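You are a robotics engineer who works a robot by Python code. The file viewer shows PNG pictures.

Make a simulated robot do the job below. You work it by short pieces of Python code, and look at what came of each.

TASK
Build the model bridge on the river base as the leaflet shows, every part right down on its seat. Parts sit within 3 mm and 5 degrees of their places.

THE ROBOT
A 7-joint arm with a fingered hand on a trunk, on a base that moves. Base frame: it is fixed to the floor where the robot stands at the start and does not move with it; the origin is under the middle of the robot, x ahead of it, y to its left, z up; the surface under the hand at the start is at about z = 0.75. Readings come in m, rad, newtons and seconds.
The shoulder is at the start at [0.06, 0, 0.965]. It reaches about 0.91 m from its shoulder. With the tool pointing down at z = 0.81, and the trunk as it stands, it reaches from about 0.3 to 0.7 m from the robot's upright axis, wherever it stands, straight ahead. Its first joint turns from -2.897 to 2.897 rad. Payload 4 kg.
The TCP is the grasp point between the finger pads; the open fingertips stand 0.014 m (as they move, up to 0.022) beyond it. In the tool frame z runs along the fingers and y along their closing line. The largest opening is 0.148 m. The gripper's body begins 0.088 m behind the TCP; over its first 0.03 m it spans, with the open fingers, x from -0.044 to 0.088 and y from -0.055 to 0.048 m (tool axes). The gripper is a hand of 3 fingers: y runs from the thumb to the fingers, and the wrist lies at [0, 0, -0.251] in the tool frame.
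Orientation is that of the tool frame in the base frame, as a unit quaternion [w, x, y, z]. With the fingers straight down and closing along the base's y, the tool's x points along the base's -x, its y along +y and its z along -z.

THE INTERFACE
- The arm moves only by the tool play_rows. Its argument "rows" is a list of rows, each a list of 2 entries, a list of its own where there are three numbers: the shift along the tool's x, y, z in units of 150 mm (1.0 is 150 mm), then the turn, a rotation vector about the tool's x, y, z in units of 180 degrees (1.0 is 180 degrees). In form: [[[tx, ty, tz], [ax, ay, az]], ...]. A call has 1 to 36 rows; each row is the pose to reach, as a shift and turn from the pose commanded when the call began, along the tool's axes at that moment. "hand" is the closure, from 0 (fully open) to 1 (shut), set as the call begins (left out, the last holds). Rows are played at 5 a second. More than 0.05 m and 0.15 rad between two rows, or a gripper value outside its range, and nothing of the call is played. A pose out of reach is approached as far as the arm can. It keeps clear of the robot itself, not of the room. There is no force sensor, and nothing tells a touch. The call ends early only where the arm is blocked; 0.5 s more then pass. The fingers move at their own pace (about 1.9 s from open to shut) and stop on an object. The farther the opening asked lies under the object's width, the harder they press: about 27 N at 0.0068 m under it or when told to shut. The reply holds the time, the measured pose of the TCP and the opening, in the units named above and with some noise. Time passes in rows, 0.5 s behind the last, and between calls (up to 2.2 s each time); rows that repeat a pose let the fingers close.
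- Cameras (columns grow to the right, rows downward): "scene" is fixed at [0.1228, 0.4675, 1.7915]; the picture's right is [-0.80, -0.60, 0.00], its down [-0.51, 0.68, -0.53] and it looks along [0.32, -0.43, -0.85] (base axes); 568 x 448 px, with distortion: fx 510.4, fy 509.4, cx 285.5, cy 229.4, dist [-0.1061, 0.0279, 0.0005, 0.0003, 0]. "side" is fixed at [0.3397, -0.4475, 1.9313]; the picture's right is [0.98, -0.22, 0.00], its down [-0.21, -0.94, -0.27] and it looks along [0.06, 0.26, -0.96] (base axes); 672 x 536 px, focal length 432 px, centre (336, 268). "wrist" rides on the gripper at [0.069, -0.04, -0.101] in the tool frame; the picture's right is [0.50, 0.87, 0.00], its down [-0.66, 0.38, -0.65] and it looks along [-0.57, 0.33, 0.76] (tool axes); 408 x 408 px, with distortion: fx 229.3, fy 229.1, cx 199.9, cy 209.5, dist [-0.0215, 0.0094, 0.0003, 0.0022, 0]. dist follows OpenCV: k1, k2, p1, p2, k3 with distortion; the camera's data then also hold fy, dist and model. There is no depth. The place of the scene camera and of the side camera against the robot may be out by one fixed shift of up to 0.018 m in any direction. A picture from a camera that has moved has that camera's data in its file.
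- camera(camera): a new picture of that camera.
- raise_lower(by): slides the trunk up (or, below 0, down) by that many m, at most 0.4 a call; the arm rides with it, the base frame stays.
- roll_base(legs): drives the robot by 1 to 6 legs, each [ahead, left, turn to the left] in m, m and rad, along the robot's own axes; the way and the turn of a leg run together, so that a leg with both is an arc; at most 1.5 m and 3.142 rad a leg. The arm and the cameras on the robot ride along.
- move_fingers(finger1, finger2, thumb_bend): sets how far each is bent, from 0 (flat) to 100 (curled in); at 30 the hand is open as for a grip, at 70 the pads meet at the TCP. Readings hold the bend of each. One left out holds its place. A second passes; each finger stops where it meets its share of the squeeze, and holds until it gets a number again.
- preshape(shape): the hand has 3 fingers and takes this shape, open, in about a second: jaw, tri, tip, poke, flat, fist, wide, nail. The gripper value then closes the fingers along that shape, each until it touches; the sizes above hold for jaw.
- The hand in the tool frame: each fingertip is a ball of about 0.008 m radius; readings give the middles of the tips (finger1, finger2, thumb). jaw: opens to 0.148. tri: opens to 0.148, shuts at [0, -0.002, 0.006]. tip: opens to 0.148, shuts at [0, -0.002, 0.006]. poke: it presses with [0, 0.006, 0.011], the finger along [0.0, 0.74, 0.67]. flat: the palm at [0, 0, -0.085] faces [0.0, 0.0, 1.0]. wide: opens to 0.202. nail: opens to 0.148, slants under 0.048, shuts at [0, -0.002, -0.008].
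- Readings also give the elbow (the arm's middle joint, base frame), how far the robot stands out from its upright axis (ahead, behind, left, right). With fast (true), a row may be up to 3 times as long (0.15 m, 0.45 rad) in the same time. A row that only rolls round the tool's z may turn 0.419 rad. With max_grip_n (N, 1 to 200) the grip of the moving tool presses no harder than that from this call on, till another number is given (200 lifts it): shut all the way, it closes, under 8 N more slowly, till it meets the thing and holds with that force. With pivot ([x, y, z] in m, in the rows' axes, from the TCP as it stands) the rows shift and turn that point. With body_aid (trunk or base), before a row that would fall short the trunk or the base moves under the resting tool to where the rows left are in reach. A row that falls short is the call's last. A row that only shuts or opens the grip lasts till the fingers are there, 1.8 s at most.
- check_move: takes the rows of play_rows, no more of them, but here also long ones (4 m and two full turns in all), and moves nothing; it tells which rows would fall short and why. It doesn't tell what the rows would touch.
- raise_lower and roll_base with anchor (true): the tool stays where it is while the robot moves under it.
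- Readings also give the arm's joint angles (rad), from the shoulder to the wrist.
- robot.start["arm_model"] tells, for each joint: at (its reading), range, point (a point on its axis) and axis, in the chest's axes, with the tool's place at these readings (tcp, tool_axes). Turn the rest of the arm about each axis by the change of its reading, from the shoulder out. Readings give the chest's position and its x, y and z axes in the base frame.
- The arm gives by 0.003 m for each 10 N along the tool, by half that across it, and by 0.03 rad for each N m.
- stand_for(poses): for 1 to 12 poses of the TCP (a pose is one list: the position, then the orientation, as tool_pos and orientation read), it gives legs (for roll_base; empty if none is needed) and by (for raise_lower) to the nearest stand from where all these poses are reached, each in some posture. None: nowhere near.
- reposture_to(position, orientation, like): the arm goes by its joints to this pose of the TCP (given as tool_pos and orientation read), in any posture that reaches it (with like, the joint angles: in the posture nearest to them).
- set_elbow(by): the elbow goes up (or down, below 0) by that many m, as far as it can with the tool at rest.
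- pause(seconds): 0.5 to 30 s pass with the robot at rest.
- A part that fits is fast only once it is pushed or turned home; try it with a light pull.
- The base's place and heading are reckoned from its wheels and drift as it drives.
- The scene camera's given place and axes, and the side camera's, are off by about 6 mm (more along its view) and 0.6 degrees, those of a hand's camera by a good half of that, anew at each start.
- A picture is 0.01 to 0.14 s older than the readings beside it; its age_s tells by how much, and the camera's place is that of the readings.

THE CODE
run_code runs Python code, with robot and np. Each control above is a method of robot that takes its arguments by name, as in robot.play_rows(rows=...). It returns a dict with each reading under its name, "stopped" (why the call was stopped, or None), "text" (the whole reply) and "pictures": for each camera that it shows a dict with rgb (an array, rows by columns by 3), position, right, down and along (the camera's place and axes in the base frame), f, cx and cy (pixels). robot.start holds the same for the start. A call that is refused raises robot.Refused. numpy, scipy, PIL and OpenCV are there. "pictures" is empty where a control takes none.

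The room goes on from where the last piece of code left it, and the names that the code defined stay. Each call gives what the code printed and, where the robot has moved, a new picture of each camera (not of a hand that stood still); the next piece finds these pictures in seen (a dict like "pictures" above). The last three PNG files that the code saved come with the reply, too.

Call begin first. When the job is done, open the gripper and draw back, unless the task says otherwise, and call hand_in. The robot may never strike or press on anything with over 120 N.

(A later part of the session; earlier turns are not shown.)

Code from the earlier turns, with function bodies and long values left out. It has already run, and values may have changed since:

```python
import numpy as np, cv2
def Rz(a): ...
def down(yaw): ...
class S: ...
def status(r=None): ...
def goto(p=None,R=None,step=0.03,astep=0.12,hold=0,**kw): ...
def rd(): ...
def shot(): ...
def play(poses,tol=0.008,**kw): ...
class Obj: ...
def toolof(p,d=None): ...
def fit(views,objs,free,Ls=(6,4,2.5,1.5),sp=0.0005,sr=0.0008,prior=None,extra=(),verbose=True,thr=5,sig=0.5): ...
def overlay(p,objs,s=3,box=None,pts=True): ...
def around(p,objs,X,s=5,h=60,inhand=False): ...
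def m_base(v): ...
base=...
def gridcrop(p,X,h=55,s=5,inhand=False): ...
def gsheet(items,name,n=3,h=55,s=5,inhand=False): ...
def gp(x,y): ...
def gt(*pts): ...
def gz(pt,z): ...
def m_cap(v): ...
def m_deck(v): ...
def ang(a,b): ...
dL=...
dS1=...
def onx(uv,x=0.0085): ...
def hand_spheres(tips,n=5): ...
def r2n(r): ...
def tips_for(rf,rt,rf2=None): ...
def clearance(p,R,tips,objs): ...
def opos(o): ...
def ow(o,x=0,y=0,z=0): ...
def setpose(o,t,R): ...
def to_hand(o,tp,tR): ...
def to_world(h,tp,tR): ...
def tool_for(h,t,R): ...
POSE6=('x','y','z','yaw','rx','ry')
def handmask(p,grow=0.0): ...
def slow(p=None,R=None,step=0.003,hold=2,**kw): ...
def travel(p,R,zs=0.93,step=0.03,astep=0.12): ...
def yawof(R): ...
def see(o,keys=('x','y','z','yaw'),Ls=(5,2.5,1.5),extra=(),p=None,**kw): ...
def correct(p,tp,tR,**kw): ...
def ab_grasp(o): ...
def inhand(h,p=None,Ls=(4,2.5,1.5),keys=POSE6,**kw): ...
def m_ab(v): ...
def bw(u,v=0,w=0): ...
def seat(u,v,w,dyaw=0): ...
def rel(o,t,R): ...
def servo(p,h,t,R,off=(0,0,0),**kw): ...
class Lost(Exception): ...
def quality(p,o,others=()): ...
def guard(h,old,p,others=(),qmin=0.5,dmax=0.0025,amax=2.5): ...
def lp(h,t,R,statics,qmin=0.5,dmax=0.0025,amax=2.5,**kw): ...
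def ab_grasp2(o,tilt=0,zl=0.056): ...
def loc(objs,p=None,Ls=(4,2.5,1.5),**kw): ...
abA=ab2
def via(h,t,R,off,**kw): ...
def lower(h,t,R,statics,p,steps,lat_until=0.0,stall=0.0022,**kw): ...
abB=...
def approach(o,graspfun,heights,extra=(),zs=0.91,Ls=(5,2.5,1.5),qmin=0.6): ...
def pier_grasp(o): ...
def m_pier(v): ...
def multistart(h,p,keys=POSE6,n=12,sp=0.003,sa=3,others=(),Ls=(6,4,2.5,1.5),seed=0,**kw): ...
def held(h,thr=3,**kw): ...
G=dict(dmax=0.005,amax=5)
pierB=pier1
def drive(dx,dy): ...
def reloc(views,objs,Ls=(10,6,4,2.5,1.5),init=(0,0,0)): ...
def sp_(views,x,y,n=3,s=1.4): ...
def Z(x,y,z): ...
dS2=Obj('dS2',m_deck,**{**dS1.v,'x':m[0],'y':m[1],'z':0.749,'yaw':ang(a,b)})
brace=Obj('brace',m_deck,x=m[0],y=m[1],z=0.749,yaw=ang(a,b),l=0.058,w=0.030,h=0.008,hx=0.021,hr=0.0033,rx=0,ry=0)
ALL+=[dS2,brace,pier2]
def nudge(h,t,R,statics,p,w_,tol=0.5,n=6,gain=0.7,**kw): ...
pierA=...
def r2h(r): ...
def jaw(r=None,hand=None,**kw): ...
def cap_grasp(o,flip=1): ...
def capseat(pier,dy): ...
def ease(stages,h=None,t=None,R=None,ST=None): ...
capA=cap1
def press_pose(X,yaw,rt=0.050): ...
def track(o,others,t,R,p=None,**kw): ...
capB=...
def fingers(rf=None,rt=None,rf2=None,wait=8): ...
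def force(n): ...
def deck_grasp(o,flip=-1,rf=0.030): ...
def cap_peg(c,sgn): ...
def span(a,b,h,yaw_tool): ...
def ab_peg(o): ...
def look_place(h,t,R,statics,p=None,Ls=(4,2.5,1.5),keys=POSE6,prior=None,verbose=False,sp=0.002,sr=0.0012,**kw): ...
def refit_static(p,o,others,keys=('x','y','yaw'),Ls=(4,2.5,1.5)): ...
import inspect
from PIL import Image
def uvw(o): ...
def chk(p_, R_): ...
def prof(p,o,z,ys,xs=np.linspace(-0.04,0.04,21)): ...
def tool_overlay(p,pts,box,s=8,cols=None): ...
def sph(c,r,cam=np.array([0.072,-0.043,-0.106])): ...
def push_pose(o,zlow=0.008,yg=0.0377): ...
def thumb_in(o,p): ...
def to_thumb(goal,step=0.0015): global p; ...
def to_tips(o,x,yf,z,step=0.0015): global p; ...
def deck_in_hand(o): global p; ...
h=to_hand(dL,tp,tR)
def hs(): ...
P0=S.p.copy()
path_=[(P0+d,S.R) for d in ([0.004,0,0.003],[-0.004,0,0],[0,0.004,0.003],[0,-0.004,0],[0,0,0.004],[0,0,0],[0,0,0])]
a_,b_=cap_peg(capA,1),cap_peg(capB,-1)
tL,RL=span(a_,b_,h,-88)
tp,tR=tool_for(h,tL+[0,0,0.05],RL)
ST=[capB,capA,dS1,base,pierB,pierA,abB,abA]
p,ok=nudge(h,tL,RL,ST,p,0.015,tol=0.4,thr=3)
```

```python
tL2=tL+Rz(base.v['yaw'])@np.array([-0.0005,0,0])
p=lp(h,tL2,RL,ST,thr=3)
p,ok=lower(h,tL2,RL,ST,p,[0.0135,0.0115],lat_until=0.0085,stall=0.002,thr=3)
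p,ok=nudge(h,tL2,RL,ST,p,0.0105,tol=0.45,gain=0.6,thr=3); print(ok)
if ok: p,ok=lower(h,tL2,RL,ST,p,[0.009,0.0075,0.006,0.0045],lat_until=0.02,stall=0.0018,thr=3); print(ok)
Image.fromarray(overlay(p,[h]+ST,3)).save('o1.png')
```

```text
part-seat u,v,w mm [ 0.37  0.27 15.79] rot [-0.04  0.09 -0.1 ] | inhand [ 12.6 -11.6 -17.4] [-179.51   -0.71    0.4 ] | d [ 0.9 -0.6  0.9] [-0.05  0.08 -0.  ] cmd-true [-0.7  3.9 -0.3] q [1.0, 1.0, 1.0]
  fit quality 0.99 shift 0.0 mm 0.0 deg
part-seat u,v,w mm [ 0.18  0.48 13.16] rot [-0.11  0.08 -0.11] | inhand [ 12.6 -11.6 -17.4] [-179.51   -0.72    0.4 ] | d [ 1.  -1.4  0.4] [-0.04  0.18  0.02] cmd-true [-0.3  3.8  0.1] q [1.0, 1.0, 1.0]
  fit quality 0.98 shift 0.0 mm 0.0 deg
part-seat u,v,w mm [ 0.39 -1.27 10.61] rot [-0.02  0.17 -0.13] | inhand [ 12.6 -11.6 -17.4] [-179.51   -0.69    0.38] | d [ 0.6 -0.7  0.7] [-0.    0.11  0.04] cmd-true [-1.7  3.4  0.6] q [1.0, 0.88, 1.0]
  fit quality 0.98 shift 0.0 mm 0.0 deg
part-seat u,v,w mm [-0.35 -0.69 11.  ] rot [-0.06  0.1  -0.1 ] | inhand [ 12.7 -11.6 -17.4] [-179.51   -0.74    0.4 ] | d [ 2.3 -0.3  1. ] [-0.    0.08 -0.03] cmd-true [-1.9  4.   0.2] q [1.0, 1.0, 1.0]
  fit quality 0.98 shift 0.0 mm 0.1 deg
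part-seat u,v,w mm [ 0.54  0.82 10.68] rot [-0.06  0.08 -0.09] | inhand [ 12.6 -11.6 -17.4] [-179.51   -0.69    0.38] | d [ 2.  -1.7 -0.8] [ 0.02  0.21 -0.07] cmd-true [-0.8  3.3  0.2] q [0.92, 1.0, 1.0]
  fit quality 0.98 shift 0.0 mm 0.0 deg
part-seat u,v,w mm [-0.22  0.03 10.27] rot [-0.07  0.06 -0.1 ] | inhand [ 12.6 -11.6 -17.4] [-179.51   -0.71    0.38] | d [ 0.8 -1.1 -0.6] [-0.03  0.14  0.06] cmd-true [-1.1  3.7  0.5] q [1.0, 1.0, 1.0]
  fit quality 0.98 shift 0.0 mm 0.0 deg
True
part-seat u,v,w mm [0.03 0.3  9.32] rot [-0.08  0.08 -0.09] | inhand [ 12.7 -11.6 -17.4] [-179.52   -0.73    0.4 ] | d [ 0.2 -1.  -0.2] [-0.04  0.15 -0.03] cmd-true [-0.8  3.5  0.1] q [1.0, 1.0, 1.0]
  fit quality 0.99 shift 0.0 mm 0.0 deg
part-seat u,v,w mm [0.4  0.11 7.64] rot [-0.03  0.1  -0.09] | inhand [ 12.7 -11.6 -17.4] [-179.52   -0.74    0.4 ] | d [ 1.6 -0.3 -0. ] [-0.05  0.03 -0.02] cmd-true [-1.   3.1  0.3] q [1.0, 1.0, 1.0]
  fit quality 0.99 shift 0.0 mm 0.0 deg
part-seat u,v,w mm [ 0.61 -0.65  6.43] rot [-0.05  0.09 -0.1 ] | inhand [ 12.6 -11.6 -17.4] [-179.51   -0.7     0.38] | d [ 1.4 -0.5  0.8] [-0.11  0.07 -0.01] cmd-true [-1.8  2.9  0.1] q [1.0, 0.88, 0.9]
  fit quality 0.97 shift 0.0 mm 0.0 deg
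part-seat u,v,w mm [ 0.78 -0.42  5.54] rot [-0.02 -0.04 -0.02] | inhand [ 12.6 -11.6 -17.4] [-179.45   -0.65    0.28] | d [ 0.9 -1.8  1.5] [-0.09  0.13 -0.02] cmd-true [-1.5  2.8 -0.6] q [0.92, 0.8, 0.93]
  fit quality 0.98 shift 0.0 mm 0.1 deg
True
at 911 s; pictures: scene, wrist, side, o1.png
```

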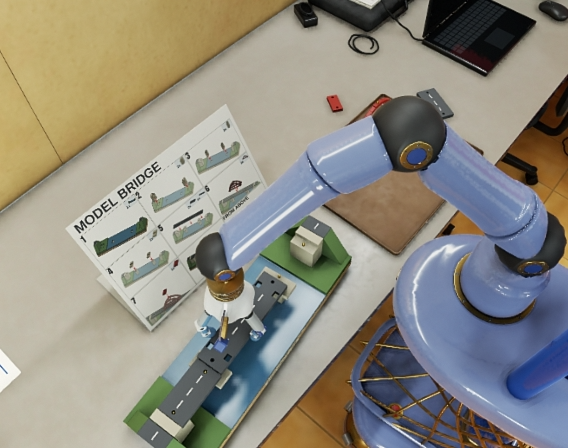

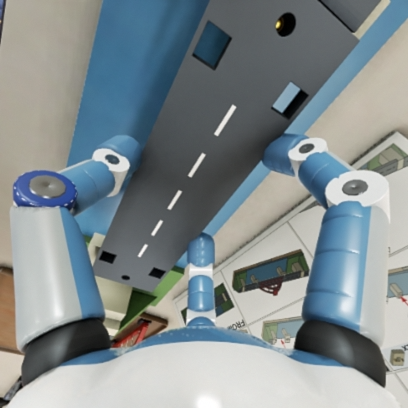

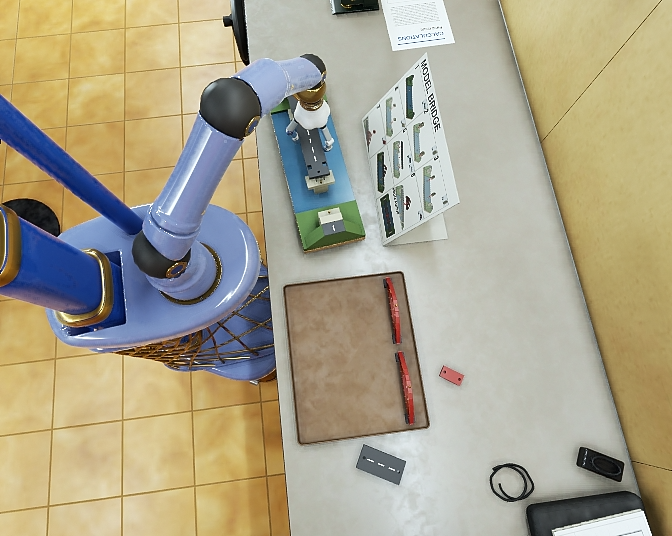

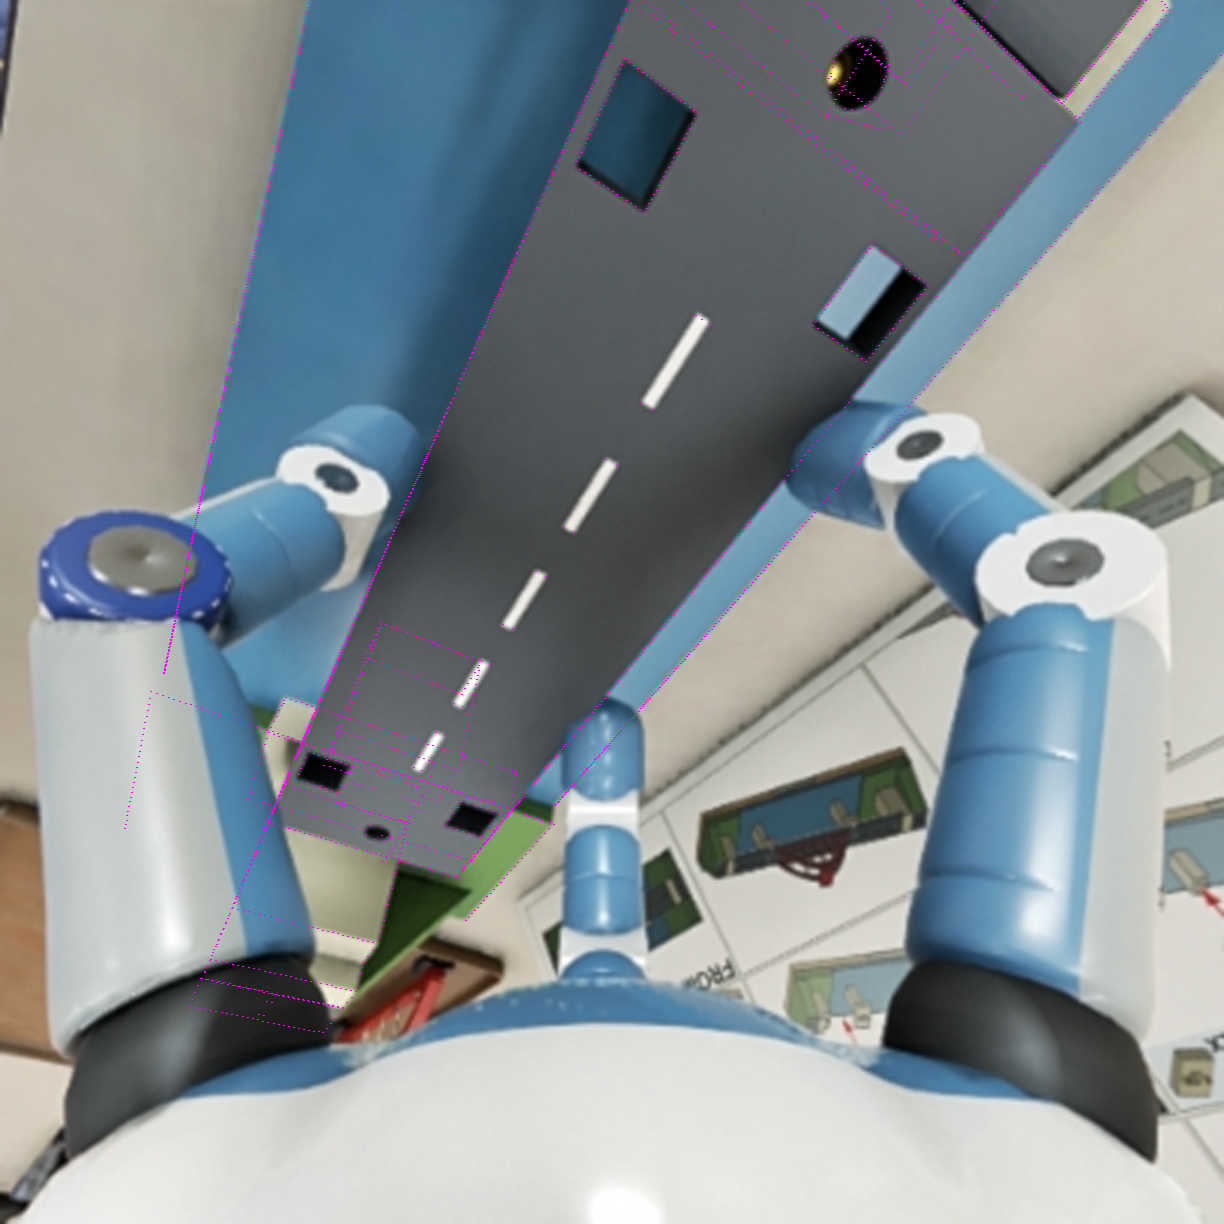

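```python
for k in range(5):
    d=p['rel'][0]/1000
    if d[2]<0.0009: break
    dz=-min(0.0014,d[2])
    slow(S.p+Rz(base.v['yaw'])@np.r_[-0.4*np.clip(d[:2],-0.001,0.001),dz],step=0.001); p=lp(h,tL2,RL,ST,thr=3)
    if abs(h.v['ry']-0.39)>0.6 or abs(h.v['rx']+0.7)>1.2: print('tilting'); break
status()
Image.fromarray(overlay(p,[h]+ST,3)).save('o1.png')
```

```text
part-seat u,v,w mm [-0.28 -0.08  2.79] rot [-0.03 -0.   -0.07] | inhand [ 12.6 -11.6 -17.4] [-179.48   -0.63    0.35] | d [ 1.1 -0.7  0.7] [-0.05  0.07  0.02] cmd-true [-1.4  3.5  0.8] q [0.76, 1.0, 0.93]
  fit quality 0.97 shift 0.0 mm 0.1 deg
part-seat u,v,w mm [-0.43  0.42  1.57] rot [-0.01  0.08 -0.06] | inhand [ 12.6 -11.6 -17.4] [-179.48   -0.64    0.36] | d [ 2.5 -0.7  0.2] [ 0.03  0.1  -0.07] cmd-true [-0.9  3.8  0.6] q [0.97, 0.85, 0.66]
  fit quality 0.97 shift 0.0 mm 0.0 deg
part-seat u,v,w mm [ 1.92 -0.35  0.49] rot [-0.02  0.07 -0.04] | inhand [ 12.6 -11.6 -17.4] [-179.47   -0.64    0.35] | d [ 0.5  1.  -0.1] [-0.07  0.   -0.1 ] cmd-true [-1.5  1.6  0.3] q [0.86, 0.58, 0.91]
  fit quality 0.97 shift 0.0 mm 0.0 deg
t 913.8 pos [0.4329 0.2395 0.8661] err mm [1.7 0.6 0.5] rot err deg [-0.06 -0.31 -0.13] w 0.0654 bend [49.0, 49.0, 51.0] stopped None
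at 914 s; pictures: scene, wrist, side, o1.png
```

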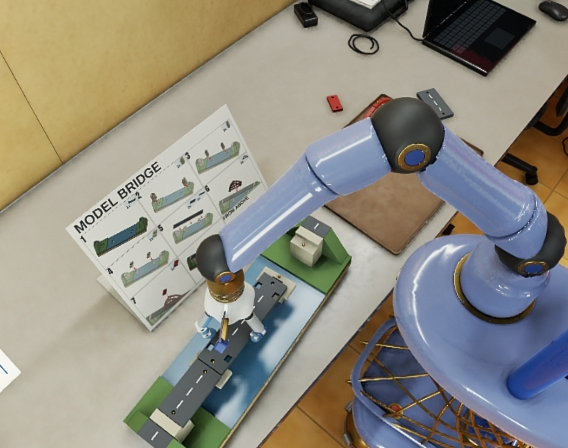

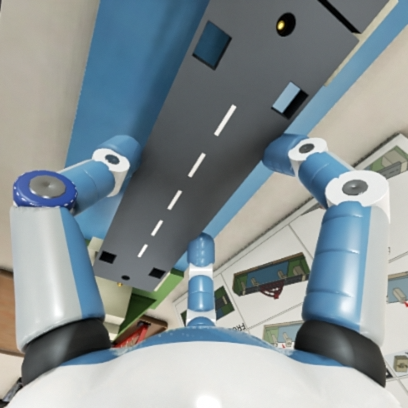

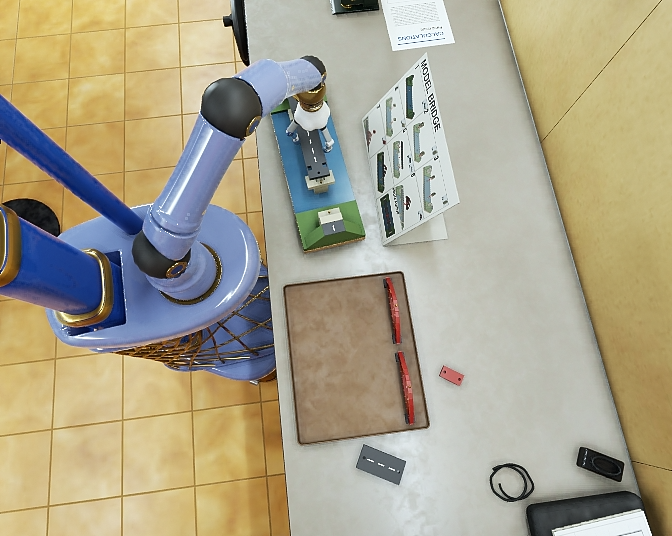

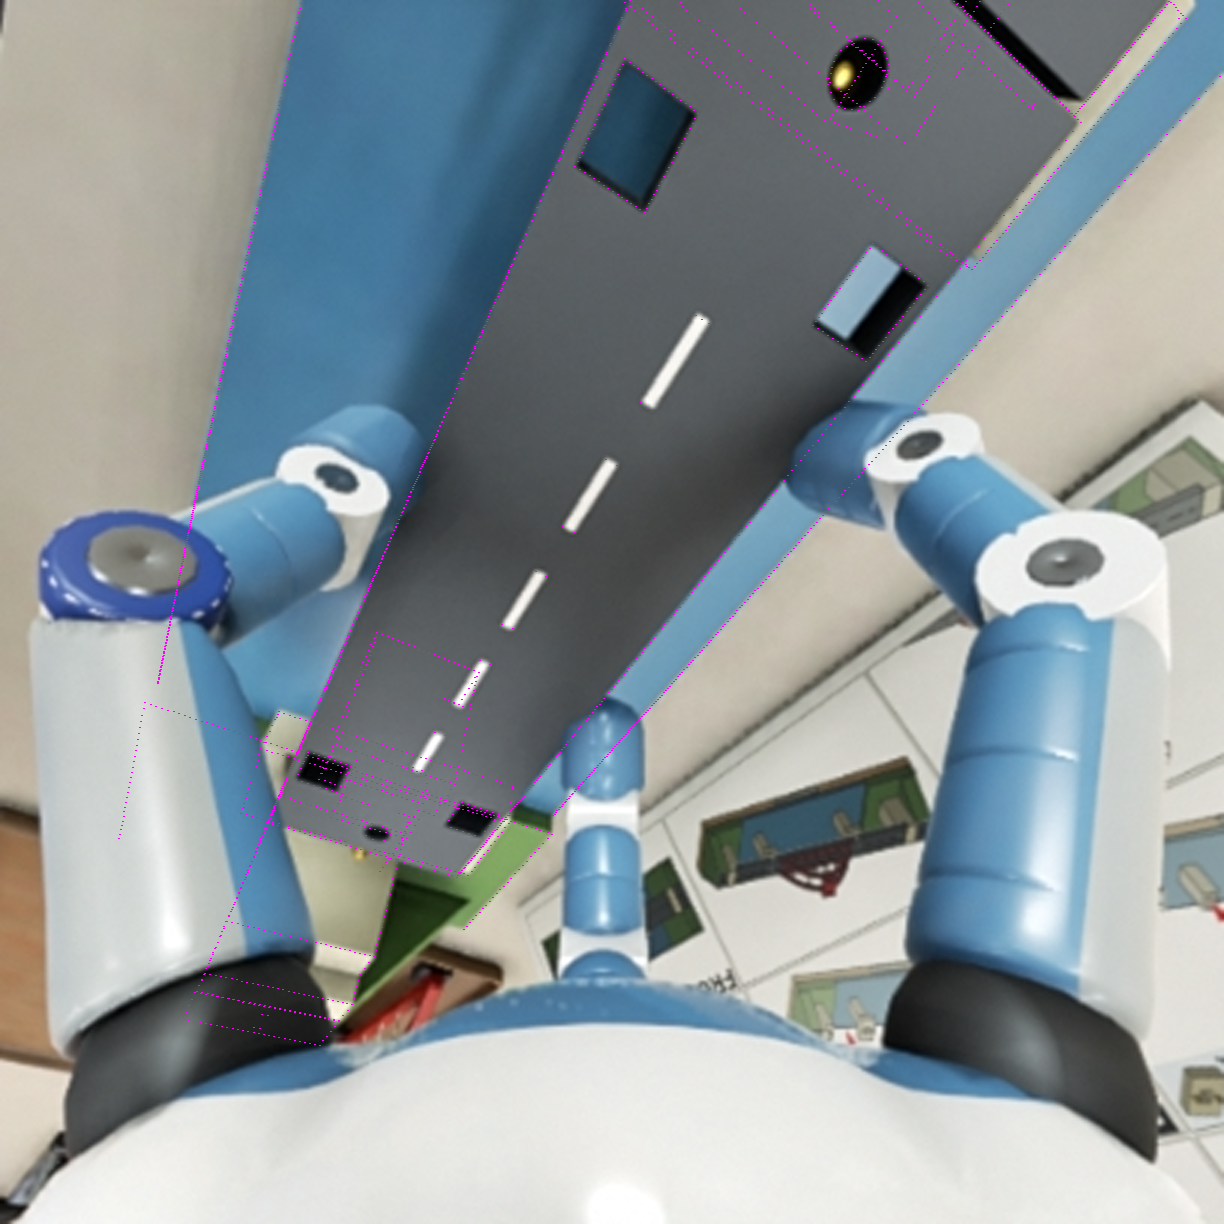

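```python
ST2=[base,abA,capA,capB]
for k in range(3): p=lp(h,tL2,RL,ST2,thr=3)
for k in range(2): p=lp(h,tL2,RL,[base,abA],thr=3)
a=overlay(p,[h]+ST,6,box=(250,0,408,100)); b=overlay(p,[h]+ST,6,box=(60,220,218,320))
Image.fromarray(np.vstack([a,b])).save('o1.png')
```

```text
part-seat u,v,w mm [ 0.53 -0.35  0.43] rot [-0.03  0.03 -0.02] | inhand [ 12.6 -11.6 -17.4] [-179.47   -0.65    0.34] | d [ 0.5 -0.5 -0.1] [-0.03 -0.   -0.08] cmd-true [-1.5  3.   0.4] q [1.0, 1.0, 0.92]
  fit quality 0.98 shift 0.0 mm 0.0 deg
part-seat u,v,w mm [ 0.54 -0.35  0.44] rot [-0.03  0.03 -0.02] | inhand [ 12.6 -11.6 -17.4] [-179.47   -0.65    0.35] | d [ 0.5 -0.5 -0.1] [-0.03 -0.   -0.07] cmd-true [-1.5  3.   0.3] q [1.0, 1.0, 0.92]
  fit quality 0.98 shift 0.0 mm 0.0 deg
part-seat u,v,w mm [ 0.54 -0.35  0.44] rot [-0.03  0.03 -0.01] | inhand [ 12.6 -11.6 -17.4] [-179.47   -0.65    0.34] | d [ 0.5 -0.5 -0.1] [-0.03 -0.   -0.07] cmd-true [-1.5  3.   0.3] q [1.0, 1.0, 0.92]
  fit quality 0.98 shift 0.0 mm 0.0 deg
part-seat u,v,w mm [ 0.27 -0.32  0.42] rot [-0.04  0.02  0.  ] | inhand [ 12.6 -11.6 -17.4] [-179.47   -0.64    0.34] | d [ 0.4 -0.8 -0.1] [-0.02 -0.02 -0.06] cmd-true [-1.5  3.2  0.4] q [1.0, 1.0]
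  fit quality 0.98 shift 0.0 mm 0.0 deg
part-seat u,v,w mm [ 0.24 -0.32  0.41] rot [-0.04  0.02  0.  ] | inhand [ 12.6 -11.6 -17.4] [-179.47   -0.64    0.34] | d [ 0.4 -0.8 -0.1] [-0.02 -0.02 -0.06] cmd-true [-1.5  3.3  0.4] q [1.0, 1.0]
  fit quality 0.97 shift 0.0 mm 0.0 deg
at 914 s; pictures: o1.png
```

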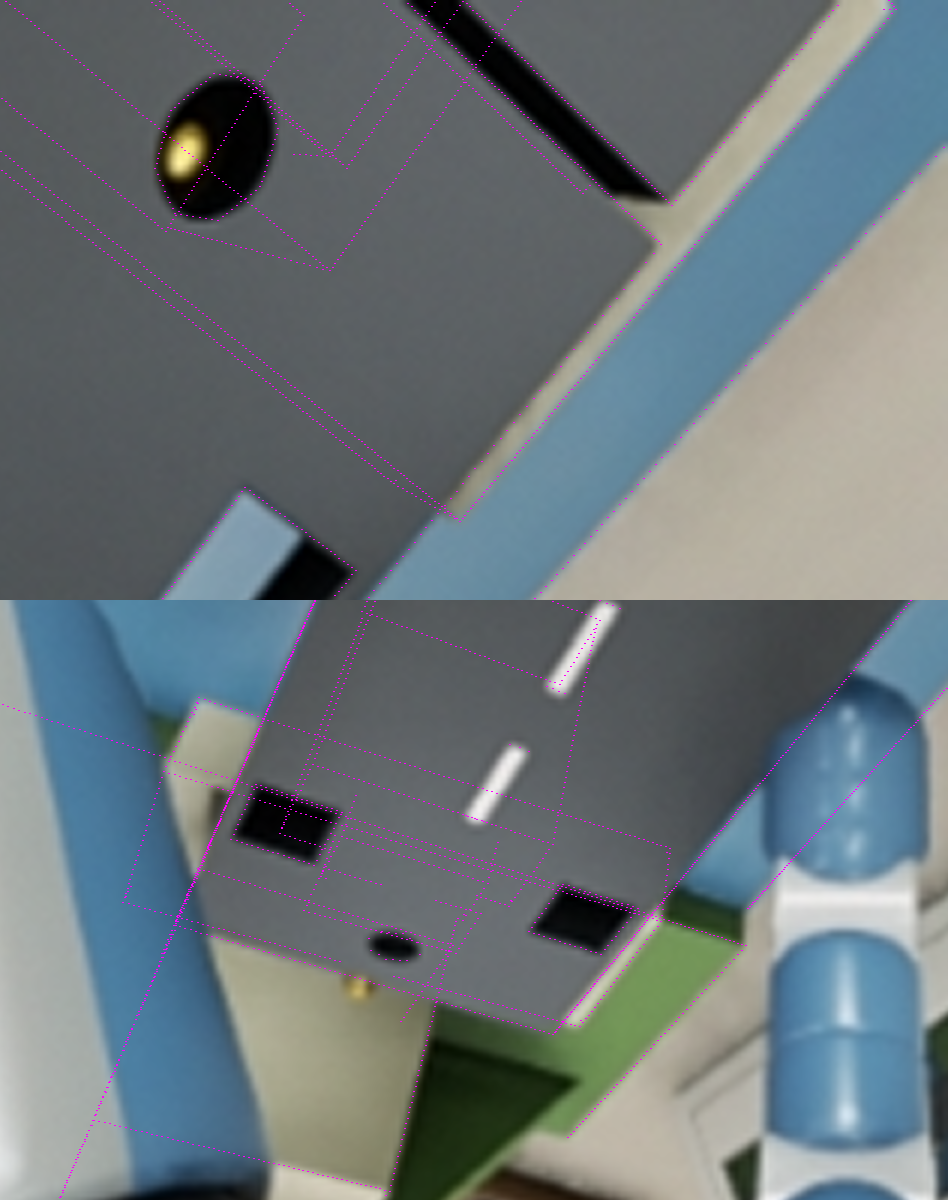

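```python
force(2); robot.pause(seconds=1.5); rd()
fingers(0.062,None)
q=shot(); a=overlay(q,ST,2)
fingers(None,0.060); robot.pause(seconds=1.0); rd(); print((np.array(S.last['fingertips'])*1000).round(1))
q=shot(); b=overlay(q,ST,2)
Image.fromarray(np.hstack([a,b])).save('o1.png')
```

```text
fingers r mm [62.4 62.  47.4] z [6.9 5.  8. ] bend [40.0, 41.0, 43.0] waited 4
fingers r mm [62.5 62.7 61.2] z [5.9 5.7 6.1] bend [40.0, 40.0, 41.0] waited 4
[[ 53.9  31.7   5.9]
 [-53.9  32.1   5.7]
 [  0.  -61.2   6.1]]
at 924 s; pictures: scene, wrist, side, o1.png
```

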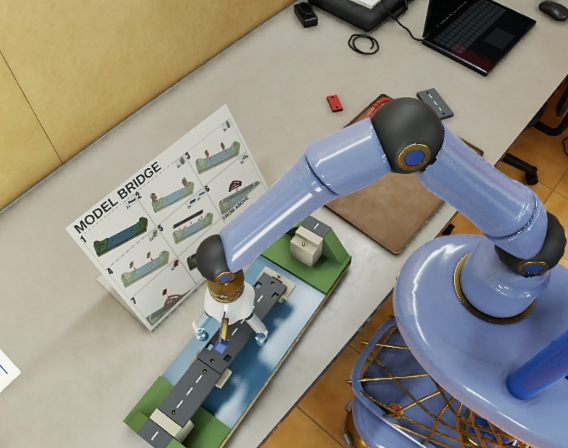

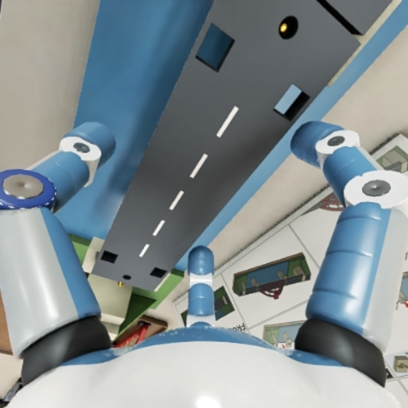

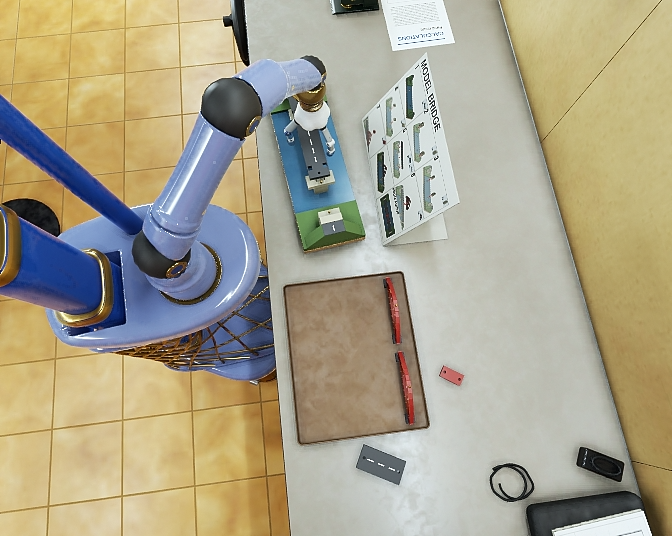

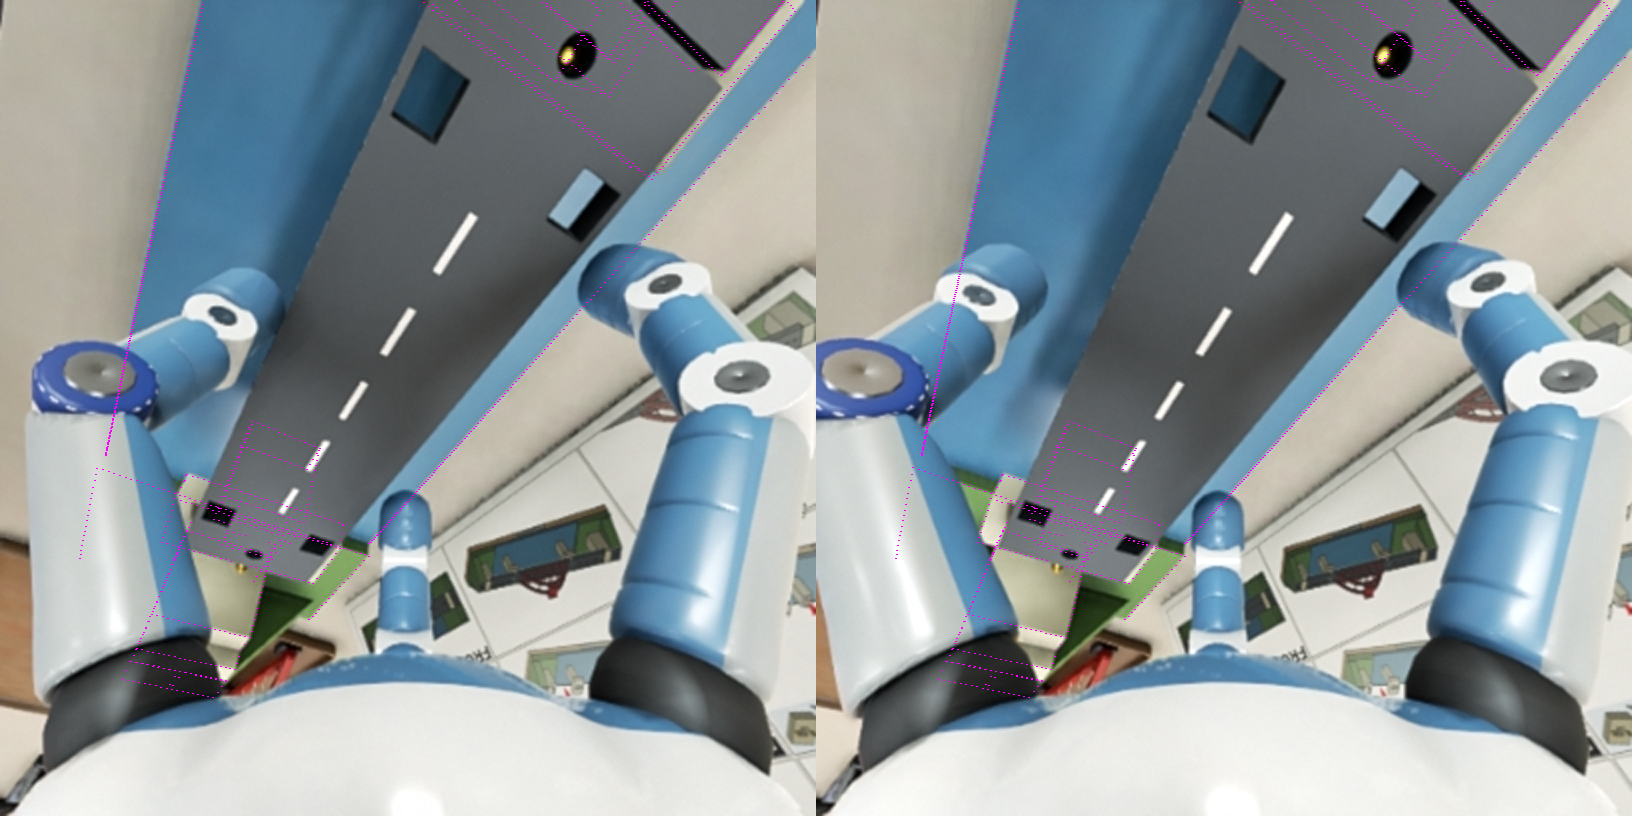

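```python
force(10)
slow(S.p+[0,0,0.02],step=0.002)
goto(S.p+[0,0,0.03],S.R,step=0.006,hold=2)
for k in ('hx','hr','l','sx','sy','sl','sw'): dL.v[k]=h.v[k]*0.996
setpose(dL,tL,RL); dL.v['bottom']=0
if dL not in ALL: ALL.append(dL)
dS1.v['bottom']=0
fingers(0.075,0.075)
V=[shot()]
travel(np.array([0.34,0.22,0.905]),down(-30),0.92); goto(hold=2); V.append(shot())
travel(np.array([0.35,0.09,0.905]),down(-30),0.92); goto(hold=2); V.append(shot())
travel(np.array([0.425,0.075,0.905]),down(-120),0.92); goto(hold=2); V.append(shot())
travel(np.array([0.43,0.10,0.905]),down(-190),0.92); goto(hold=2); V.append(shot())
BR=[base,abA,abB,pierA,pierB,capA,capB,dS1,dL]
fit(V,BR,[(o,k) for o in (dL,capA,abA) for k in POSE6],Ls=(4,2.5,1.5),thr=3,sp=0.001)
for o in BR[1:]: print(o.name,uvw(o))
Image.fromarray(np.vstack([np.hstack([overlay(q,BR,2) for q in V[1:3]]),np.hstack([overlay(q,BR,2) for q in V[3:5]])])).save('o1.png')
```

```text
fingers r mm [75.4 76.3 76. ] z [5.2 5.8 5.9] bend [33.0, 33.0, 33.0] waited 3
edges 2507 rms 0.2 | dL.x=421.68(0.06) dL.y=223.15(0.06) dL.z=847.69(0.11) dL.yaw=91.68(0.03) dL.rx=0.46(0.10) dL.ry=-0.12(0.05) capA.x=424.73(0.07) capA.y=113.35(0.09) capA.z=833.52(0.12) capA.yaw=92.98(0.09) capA.rx=0.02(0.17) capA.ry=0.04(0.36) abA.x=428.47(0.20) abA.y=-2.22(0.26) abA.z=779.43(0.14) abA.yaw=-88.07(0.18) abA.rx=0.03(0.17) abA.ry=-0.23(0.21)
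abA (array([-225.6,    0.1,   29.4]), np.float64(0.15), 0.03, -0.23)
abB (array([225.3,   0.2,  28.9]), np.float64(0.22), 0.07, -0.2)
pierA (array([-110.1,   -0. ,   21.2]), np.float64(0.0), np.float64(0.0), np.float64(0.0))
pierB (array([109.9,   0. ,  22. ]), np.float64(0.11), np.float64(0.12), np.float64(-0.06))
capA (array([-110. ,    0.2,   83.5]), np.float64(1.2), 0.02, 0.04)
capB (array([109.8,   0.9,  83.5]), np.float64(-0.3), -0.68, 0.03)
dS1 (array([167.4,   1.2,  97.6]), np.float64(-0.15), 0.28, -0.43)
dL (array([-0.2, -0.1, 97.7]), np.float64(-0.1), 0.46, -0.12)
at 946 s; pictures: scene, wrist, side, o1.png
```

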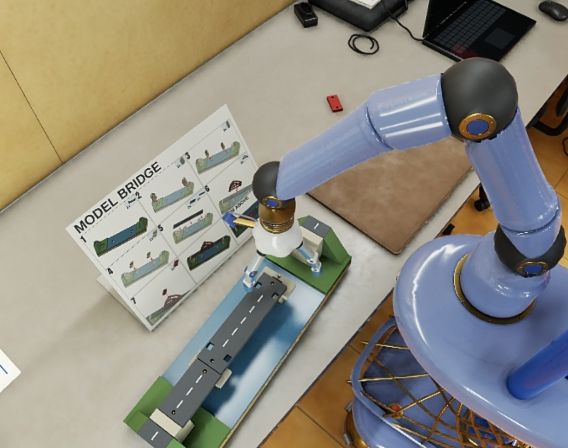

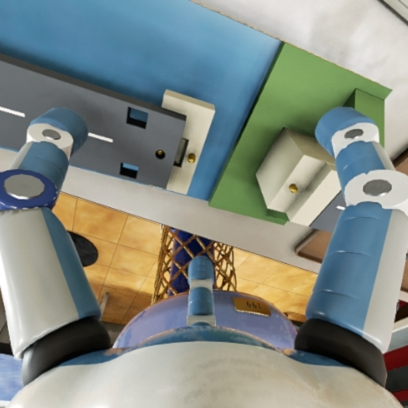

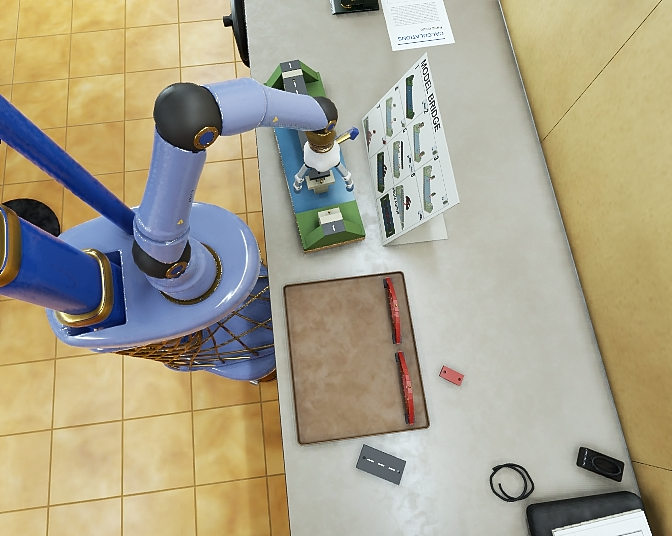

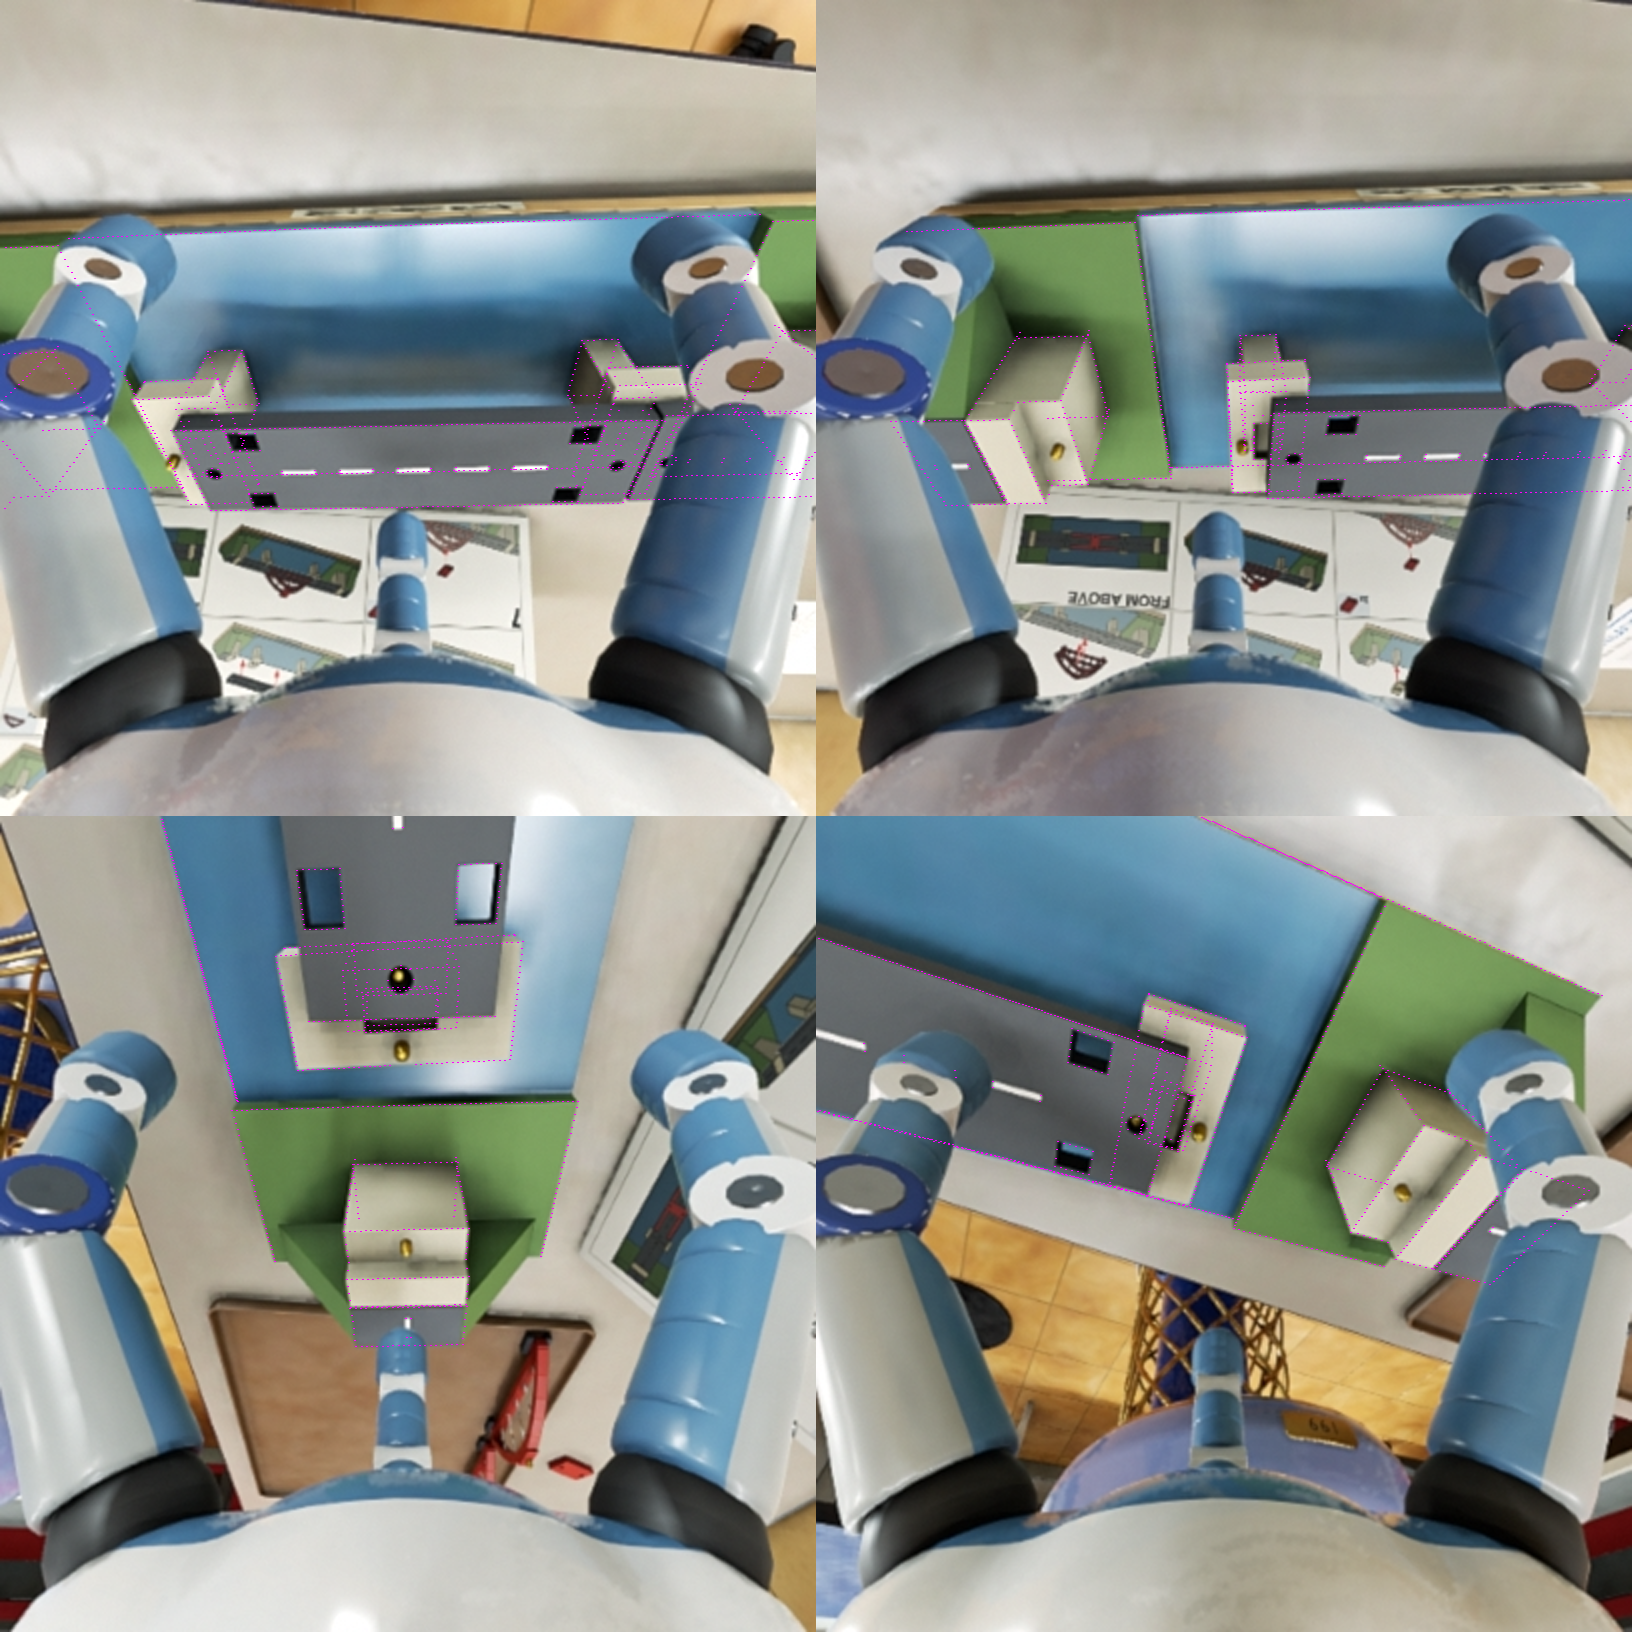

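```python
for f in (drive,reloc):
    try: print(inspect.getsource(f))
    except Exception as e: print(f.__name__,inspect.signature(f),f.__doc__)
travel(np.array([0.42,0.20,0.97]),down(-120),0.97)
print(S.last['robot x, y, heading'])
```

```text
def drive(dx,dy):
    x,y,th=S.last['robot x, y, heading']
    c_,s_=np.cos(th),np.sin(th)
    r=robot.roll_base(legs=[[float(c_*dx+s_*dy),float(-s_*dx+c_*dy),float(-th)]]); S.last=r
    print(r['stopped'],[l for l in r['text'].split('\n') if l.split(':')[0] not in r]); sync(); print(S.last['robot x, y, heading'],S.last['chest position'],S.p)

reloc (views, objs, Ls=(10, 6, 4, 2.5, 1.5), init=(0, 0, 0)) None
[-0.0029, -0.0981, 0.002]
at 950 s; pictures: scene, wrist, side
```

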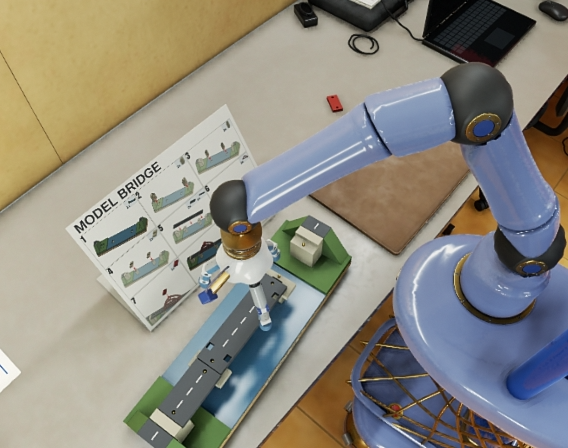

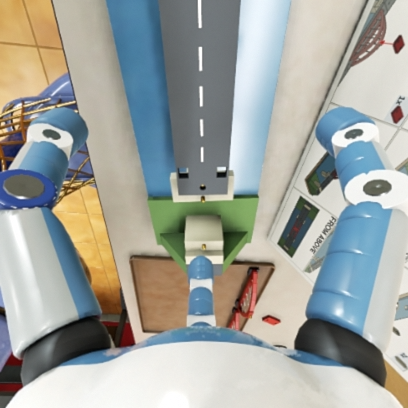

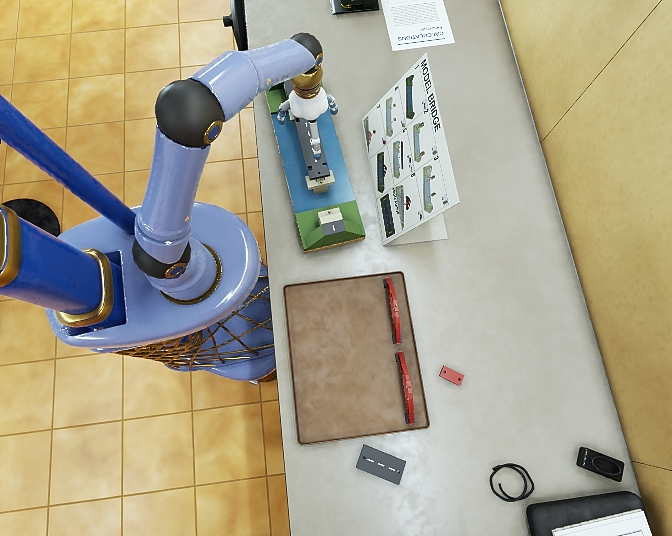

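```python
drive(0,-0.162)
travel(np.array([0.425,0.12,0.93]),down(-120),0.97); goto(hold=2); V1=[shot()]
travel(np.array([0.35,0.12,0.92]),down(-30),0.93); goto(hold=2); V1.append(shot())
r_=reloc(V1,ALL); print(r_)
print([round(quality(V1[0],o,[x for x in BR if x is not o]),2) for o in BR],[round(quality(V1[1],o,[x for x in BR if x is not o]),2) for o in BR])
Image.fromarray(np.hstack([overlay(q,BR,2) for q in V1])).save('o1.png')
print(opos(base),base.v['yaw'],opos(dS2),dS2.v['yaw'],opos(brace))
```

```text
None []
[-0.0054, -0.2628, 0.001] [-0.003, -0.2586, 1.0857] [0.4213 0.035  0.9702]
edges 1039 rms 0.179 | W.x=346.42(0.37) W.y=157.16(0.37) W.yaw=-0.12(0.04)
shift mm [-0.7 -1.5  0. ] yaw -0.12 q [0.96, 0.89]
None
[0.95, 0.99, 0.0, 0.0, 0.0, 1.0, 0.0, 0.0, 0.96] [0.86, 0.93, 0.0, 1.0, 1.0, 0.97, 0.0, 0.0, 0.9]
[0.421  0.2217 0.75  ] 91.66307211700044 [ 0.4168 -0.6454  0.7478] -33.268746364075376 [ 0.6523 -0.4768  0.7495]
at 958 s; pictures: scene, wrist, side, o1.png
```

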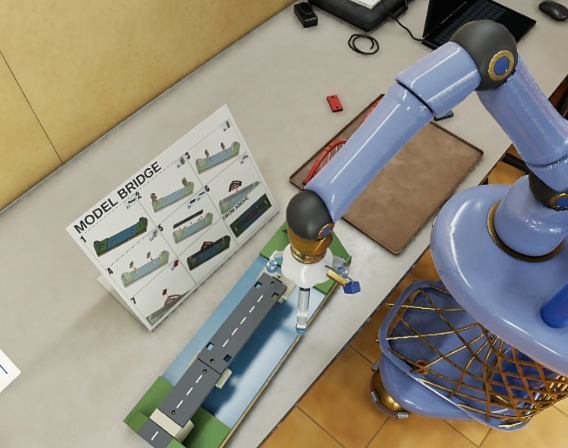

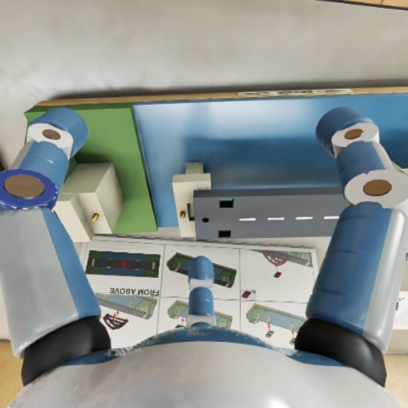

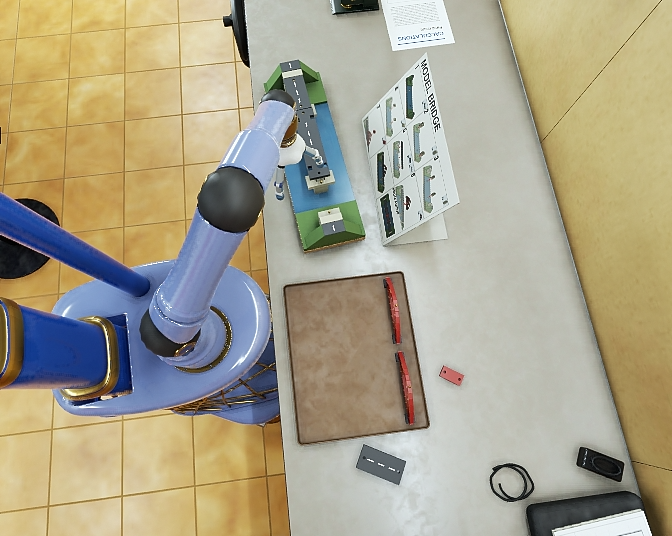

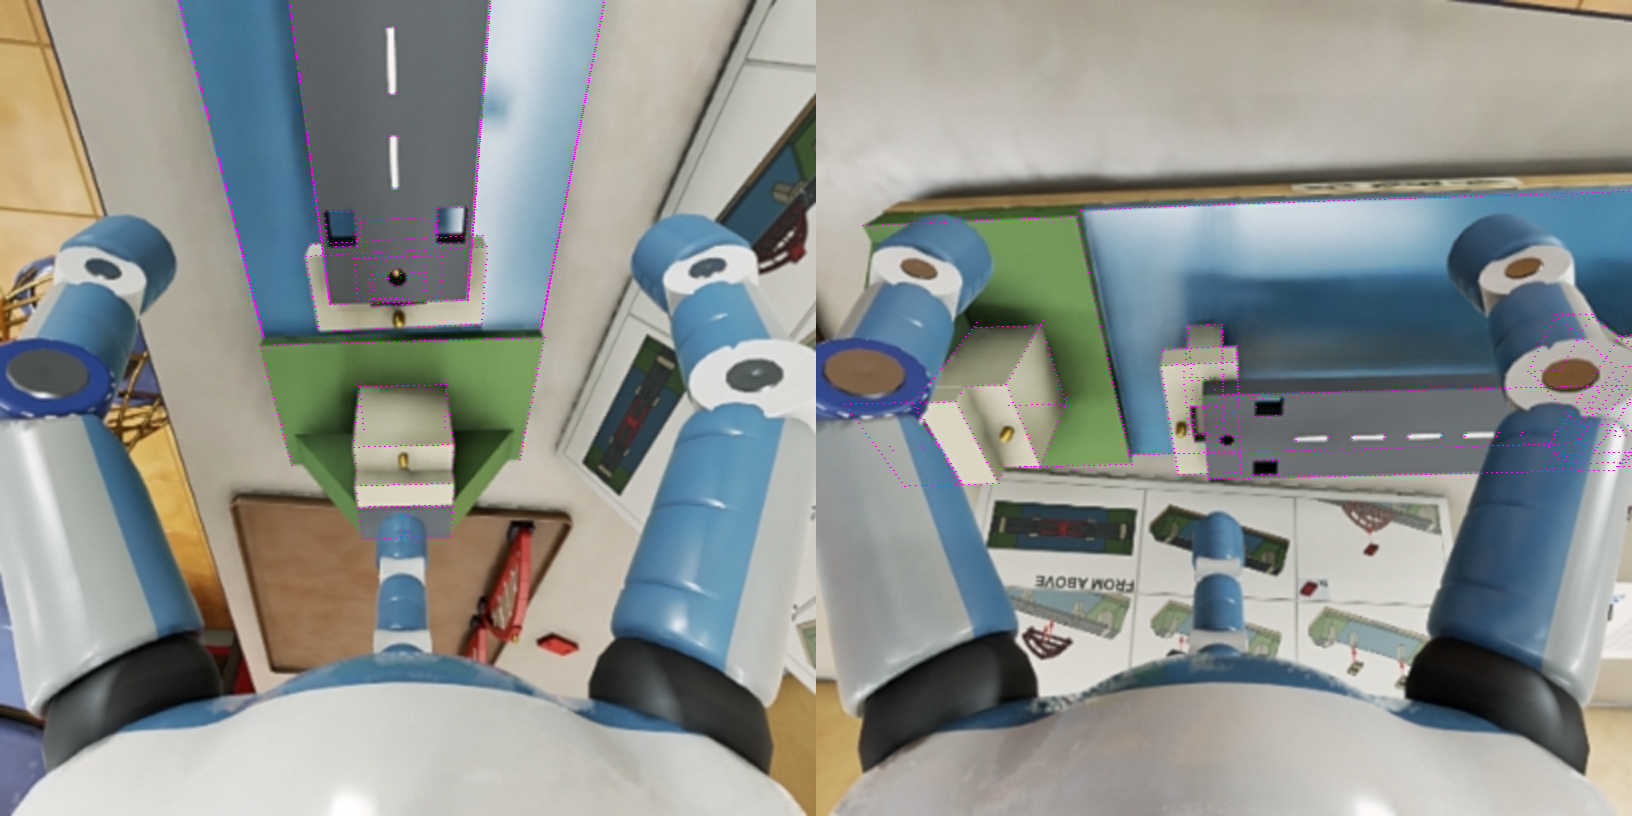

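```python
for k in ('l','w','h','hx','hx2','hr','nd','dp'): 
    if k in dS1.v: print(k,dS1.v[k],dS2.v.get(k),end=' | ')
travel(np.array([0.40,-0.25,0.95]),down(-33),0.96)
R=down(dS2.v['yaw']); X=opos(dS2)
travel(np.r_[X[:2],0.85],down(-80),0.95); goto(hold=2); pa=shot()
goto(np.r_[X[:2]+R[:2,1]*0.012,0.82],R,step=0.008,astep=0.1,hold=3); pb=shot()
dS2.v['bottom']=0
fit([pa,pb],[dS2],[(dS2,k) for k in ('x','y','z','yaw')],Ls=(10,6,4,2.5,1.5),thr=3)
fingers(0.042,0.062); robot.pause(seconds=1.0); rd()
Image.fromarray(np.hstack([overlay(q,[dS2],2) for q in (pa,pb)])).save('o1.png')
```

```text
l 0.113 0.113 | w 0.058 0.058 | h 0.012 0.012 | hx 0.0455 0.0455 | hx2 0.0455 0.0455 | hr 0.0032893560387613784 0.0032893560387613784 | nd 3 3 | dp 0.028 0.028 | edges 272 rms 0.247 | dS2.x=416.10(0.38) dS2.y=-643.32(0.37) dS2.z=750.36(0.40) dS2.yaw=-33.14(0.08)
fingers r mm [44.2 43.3 64.6] z [5.7 5.7 5.5] bend [51.0, 51.0, 42.0] waited 4
at 974 s; pictures: scene, wrist, side, o1.png
```

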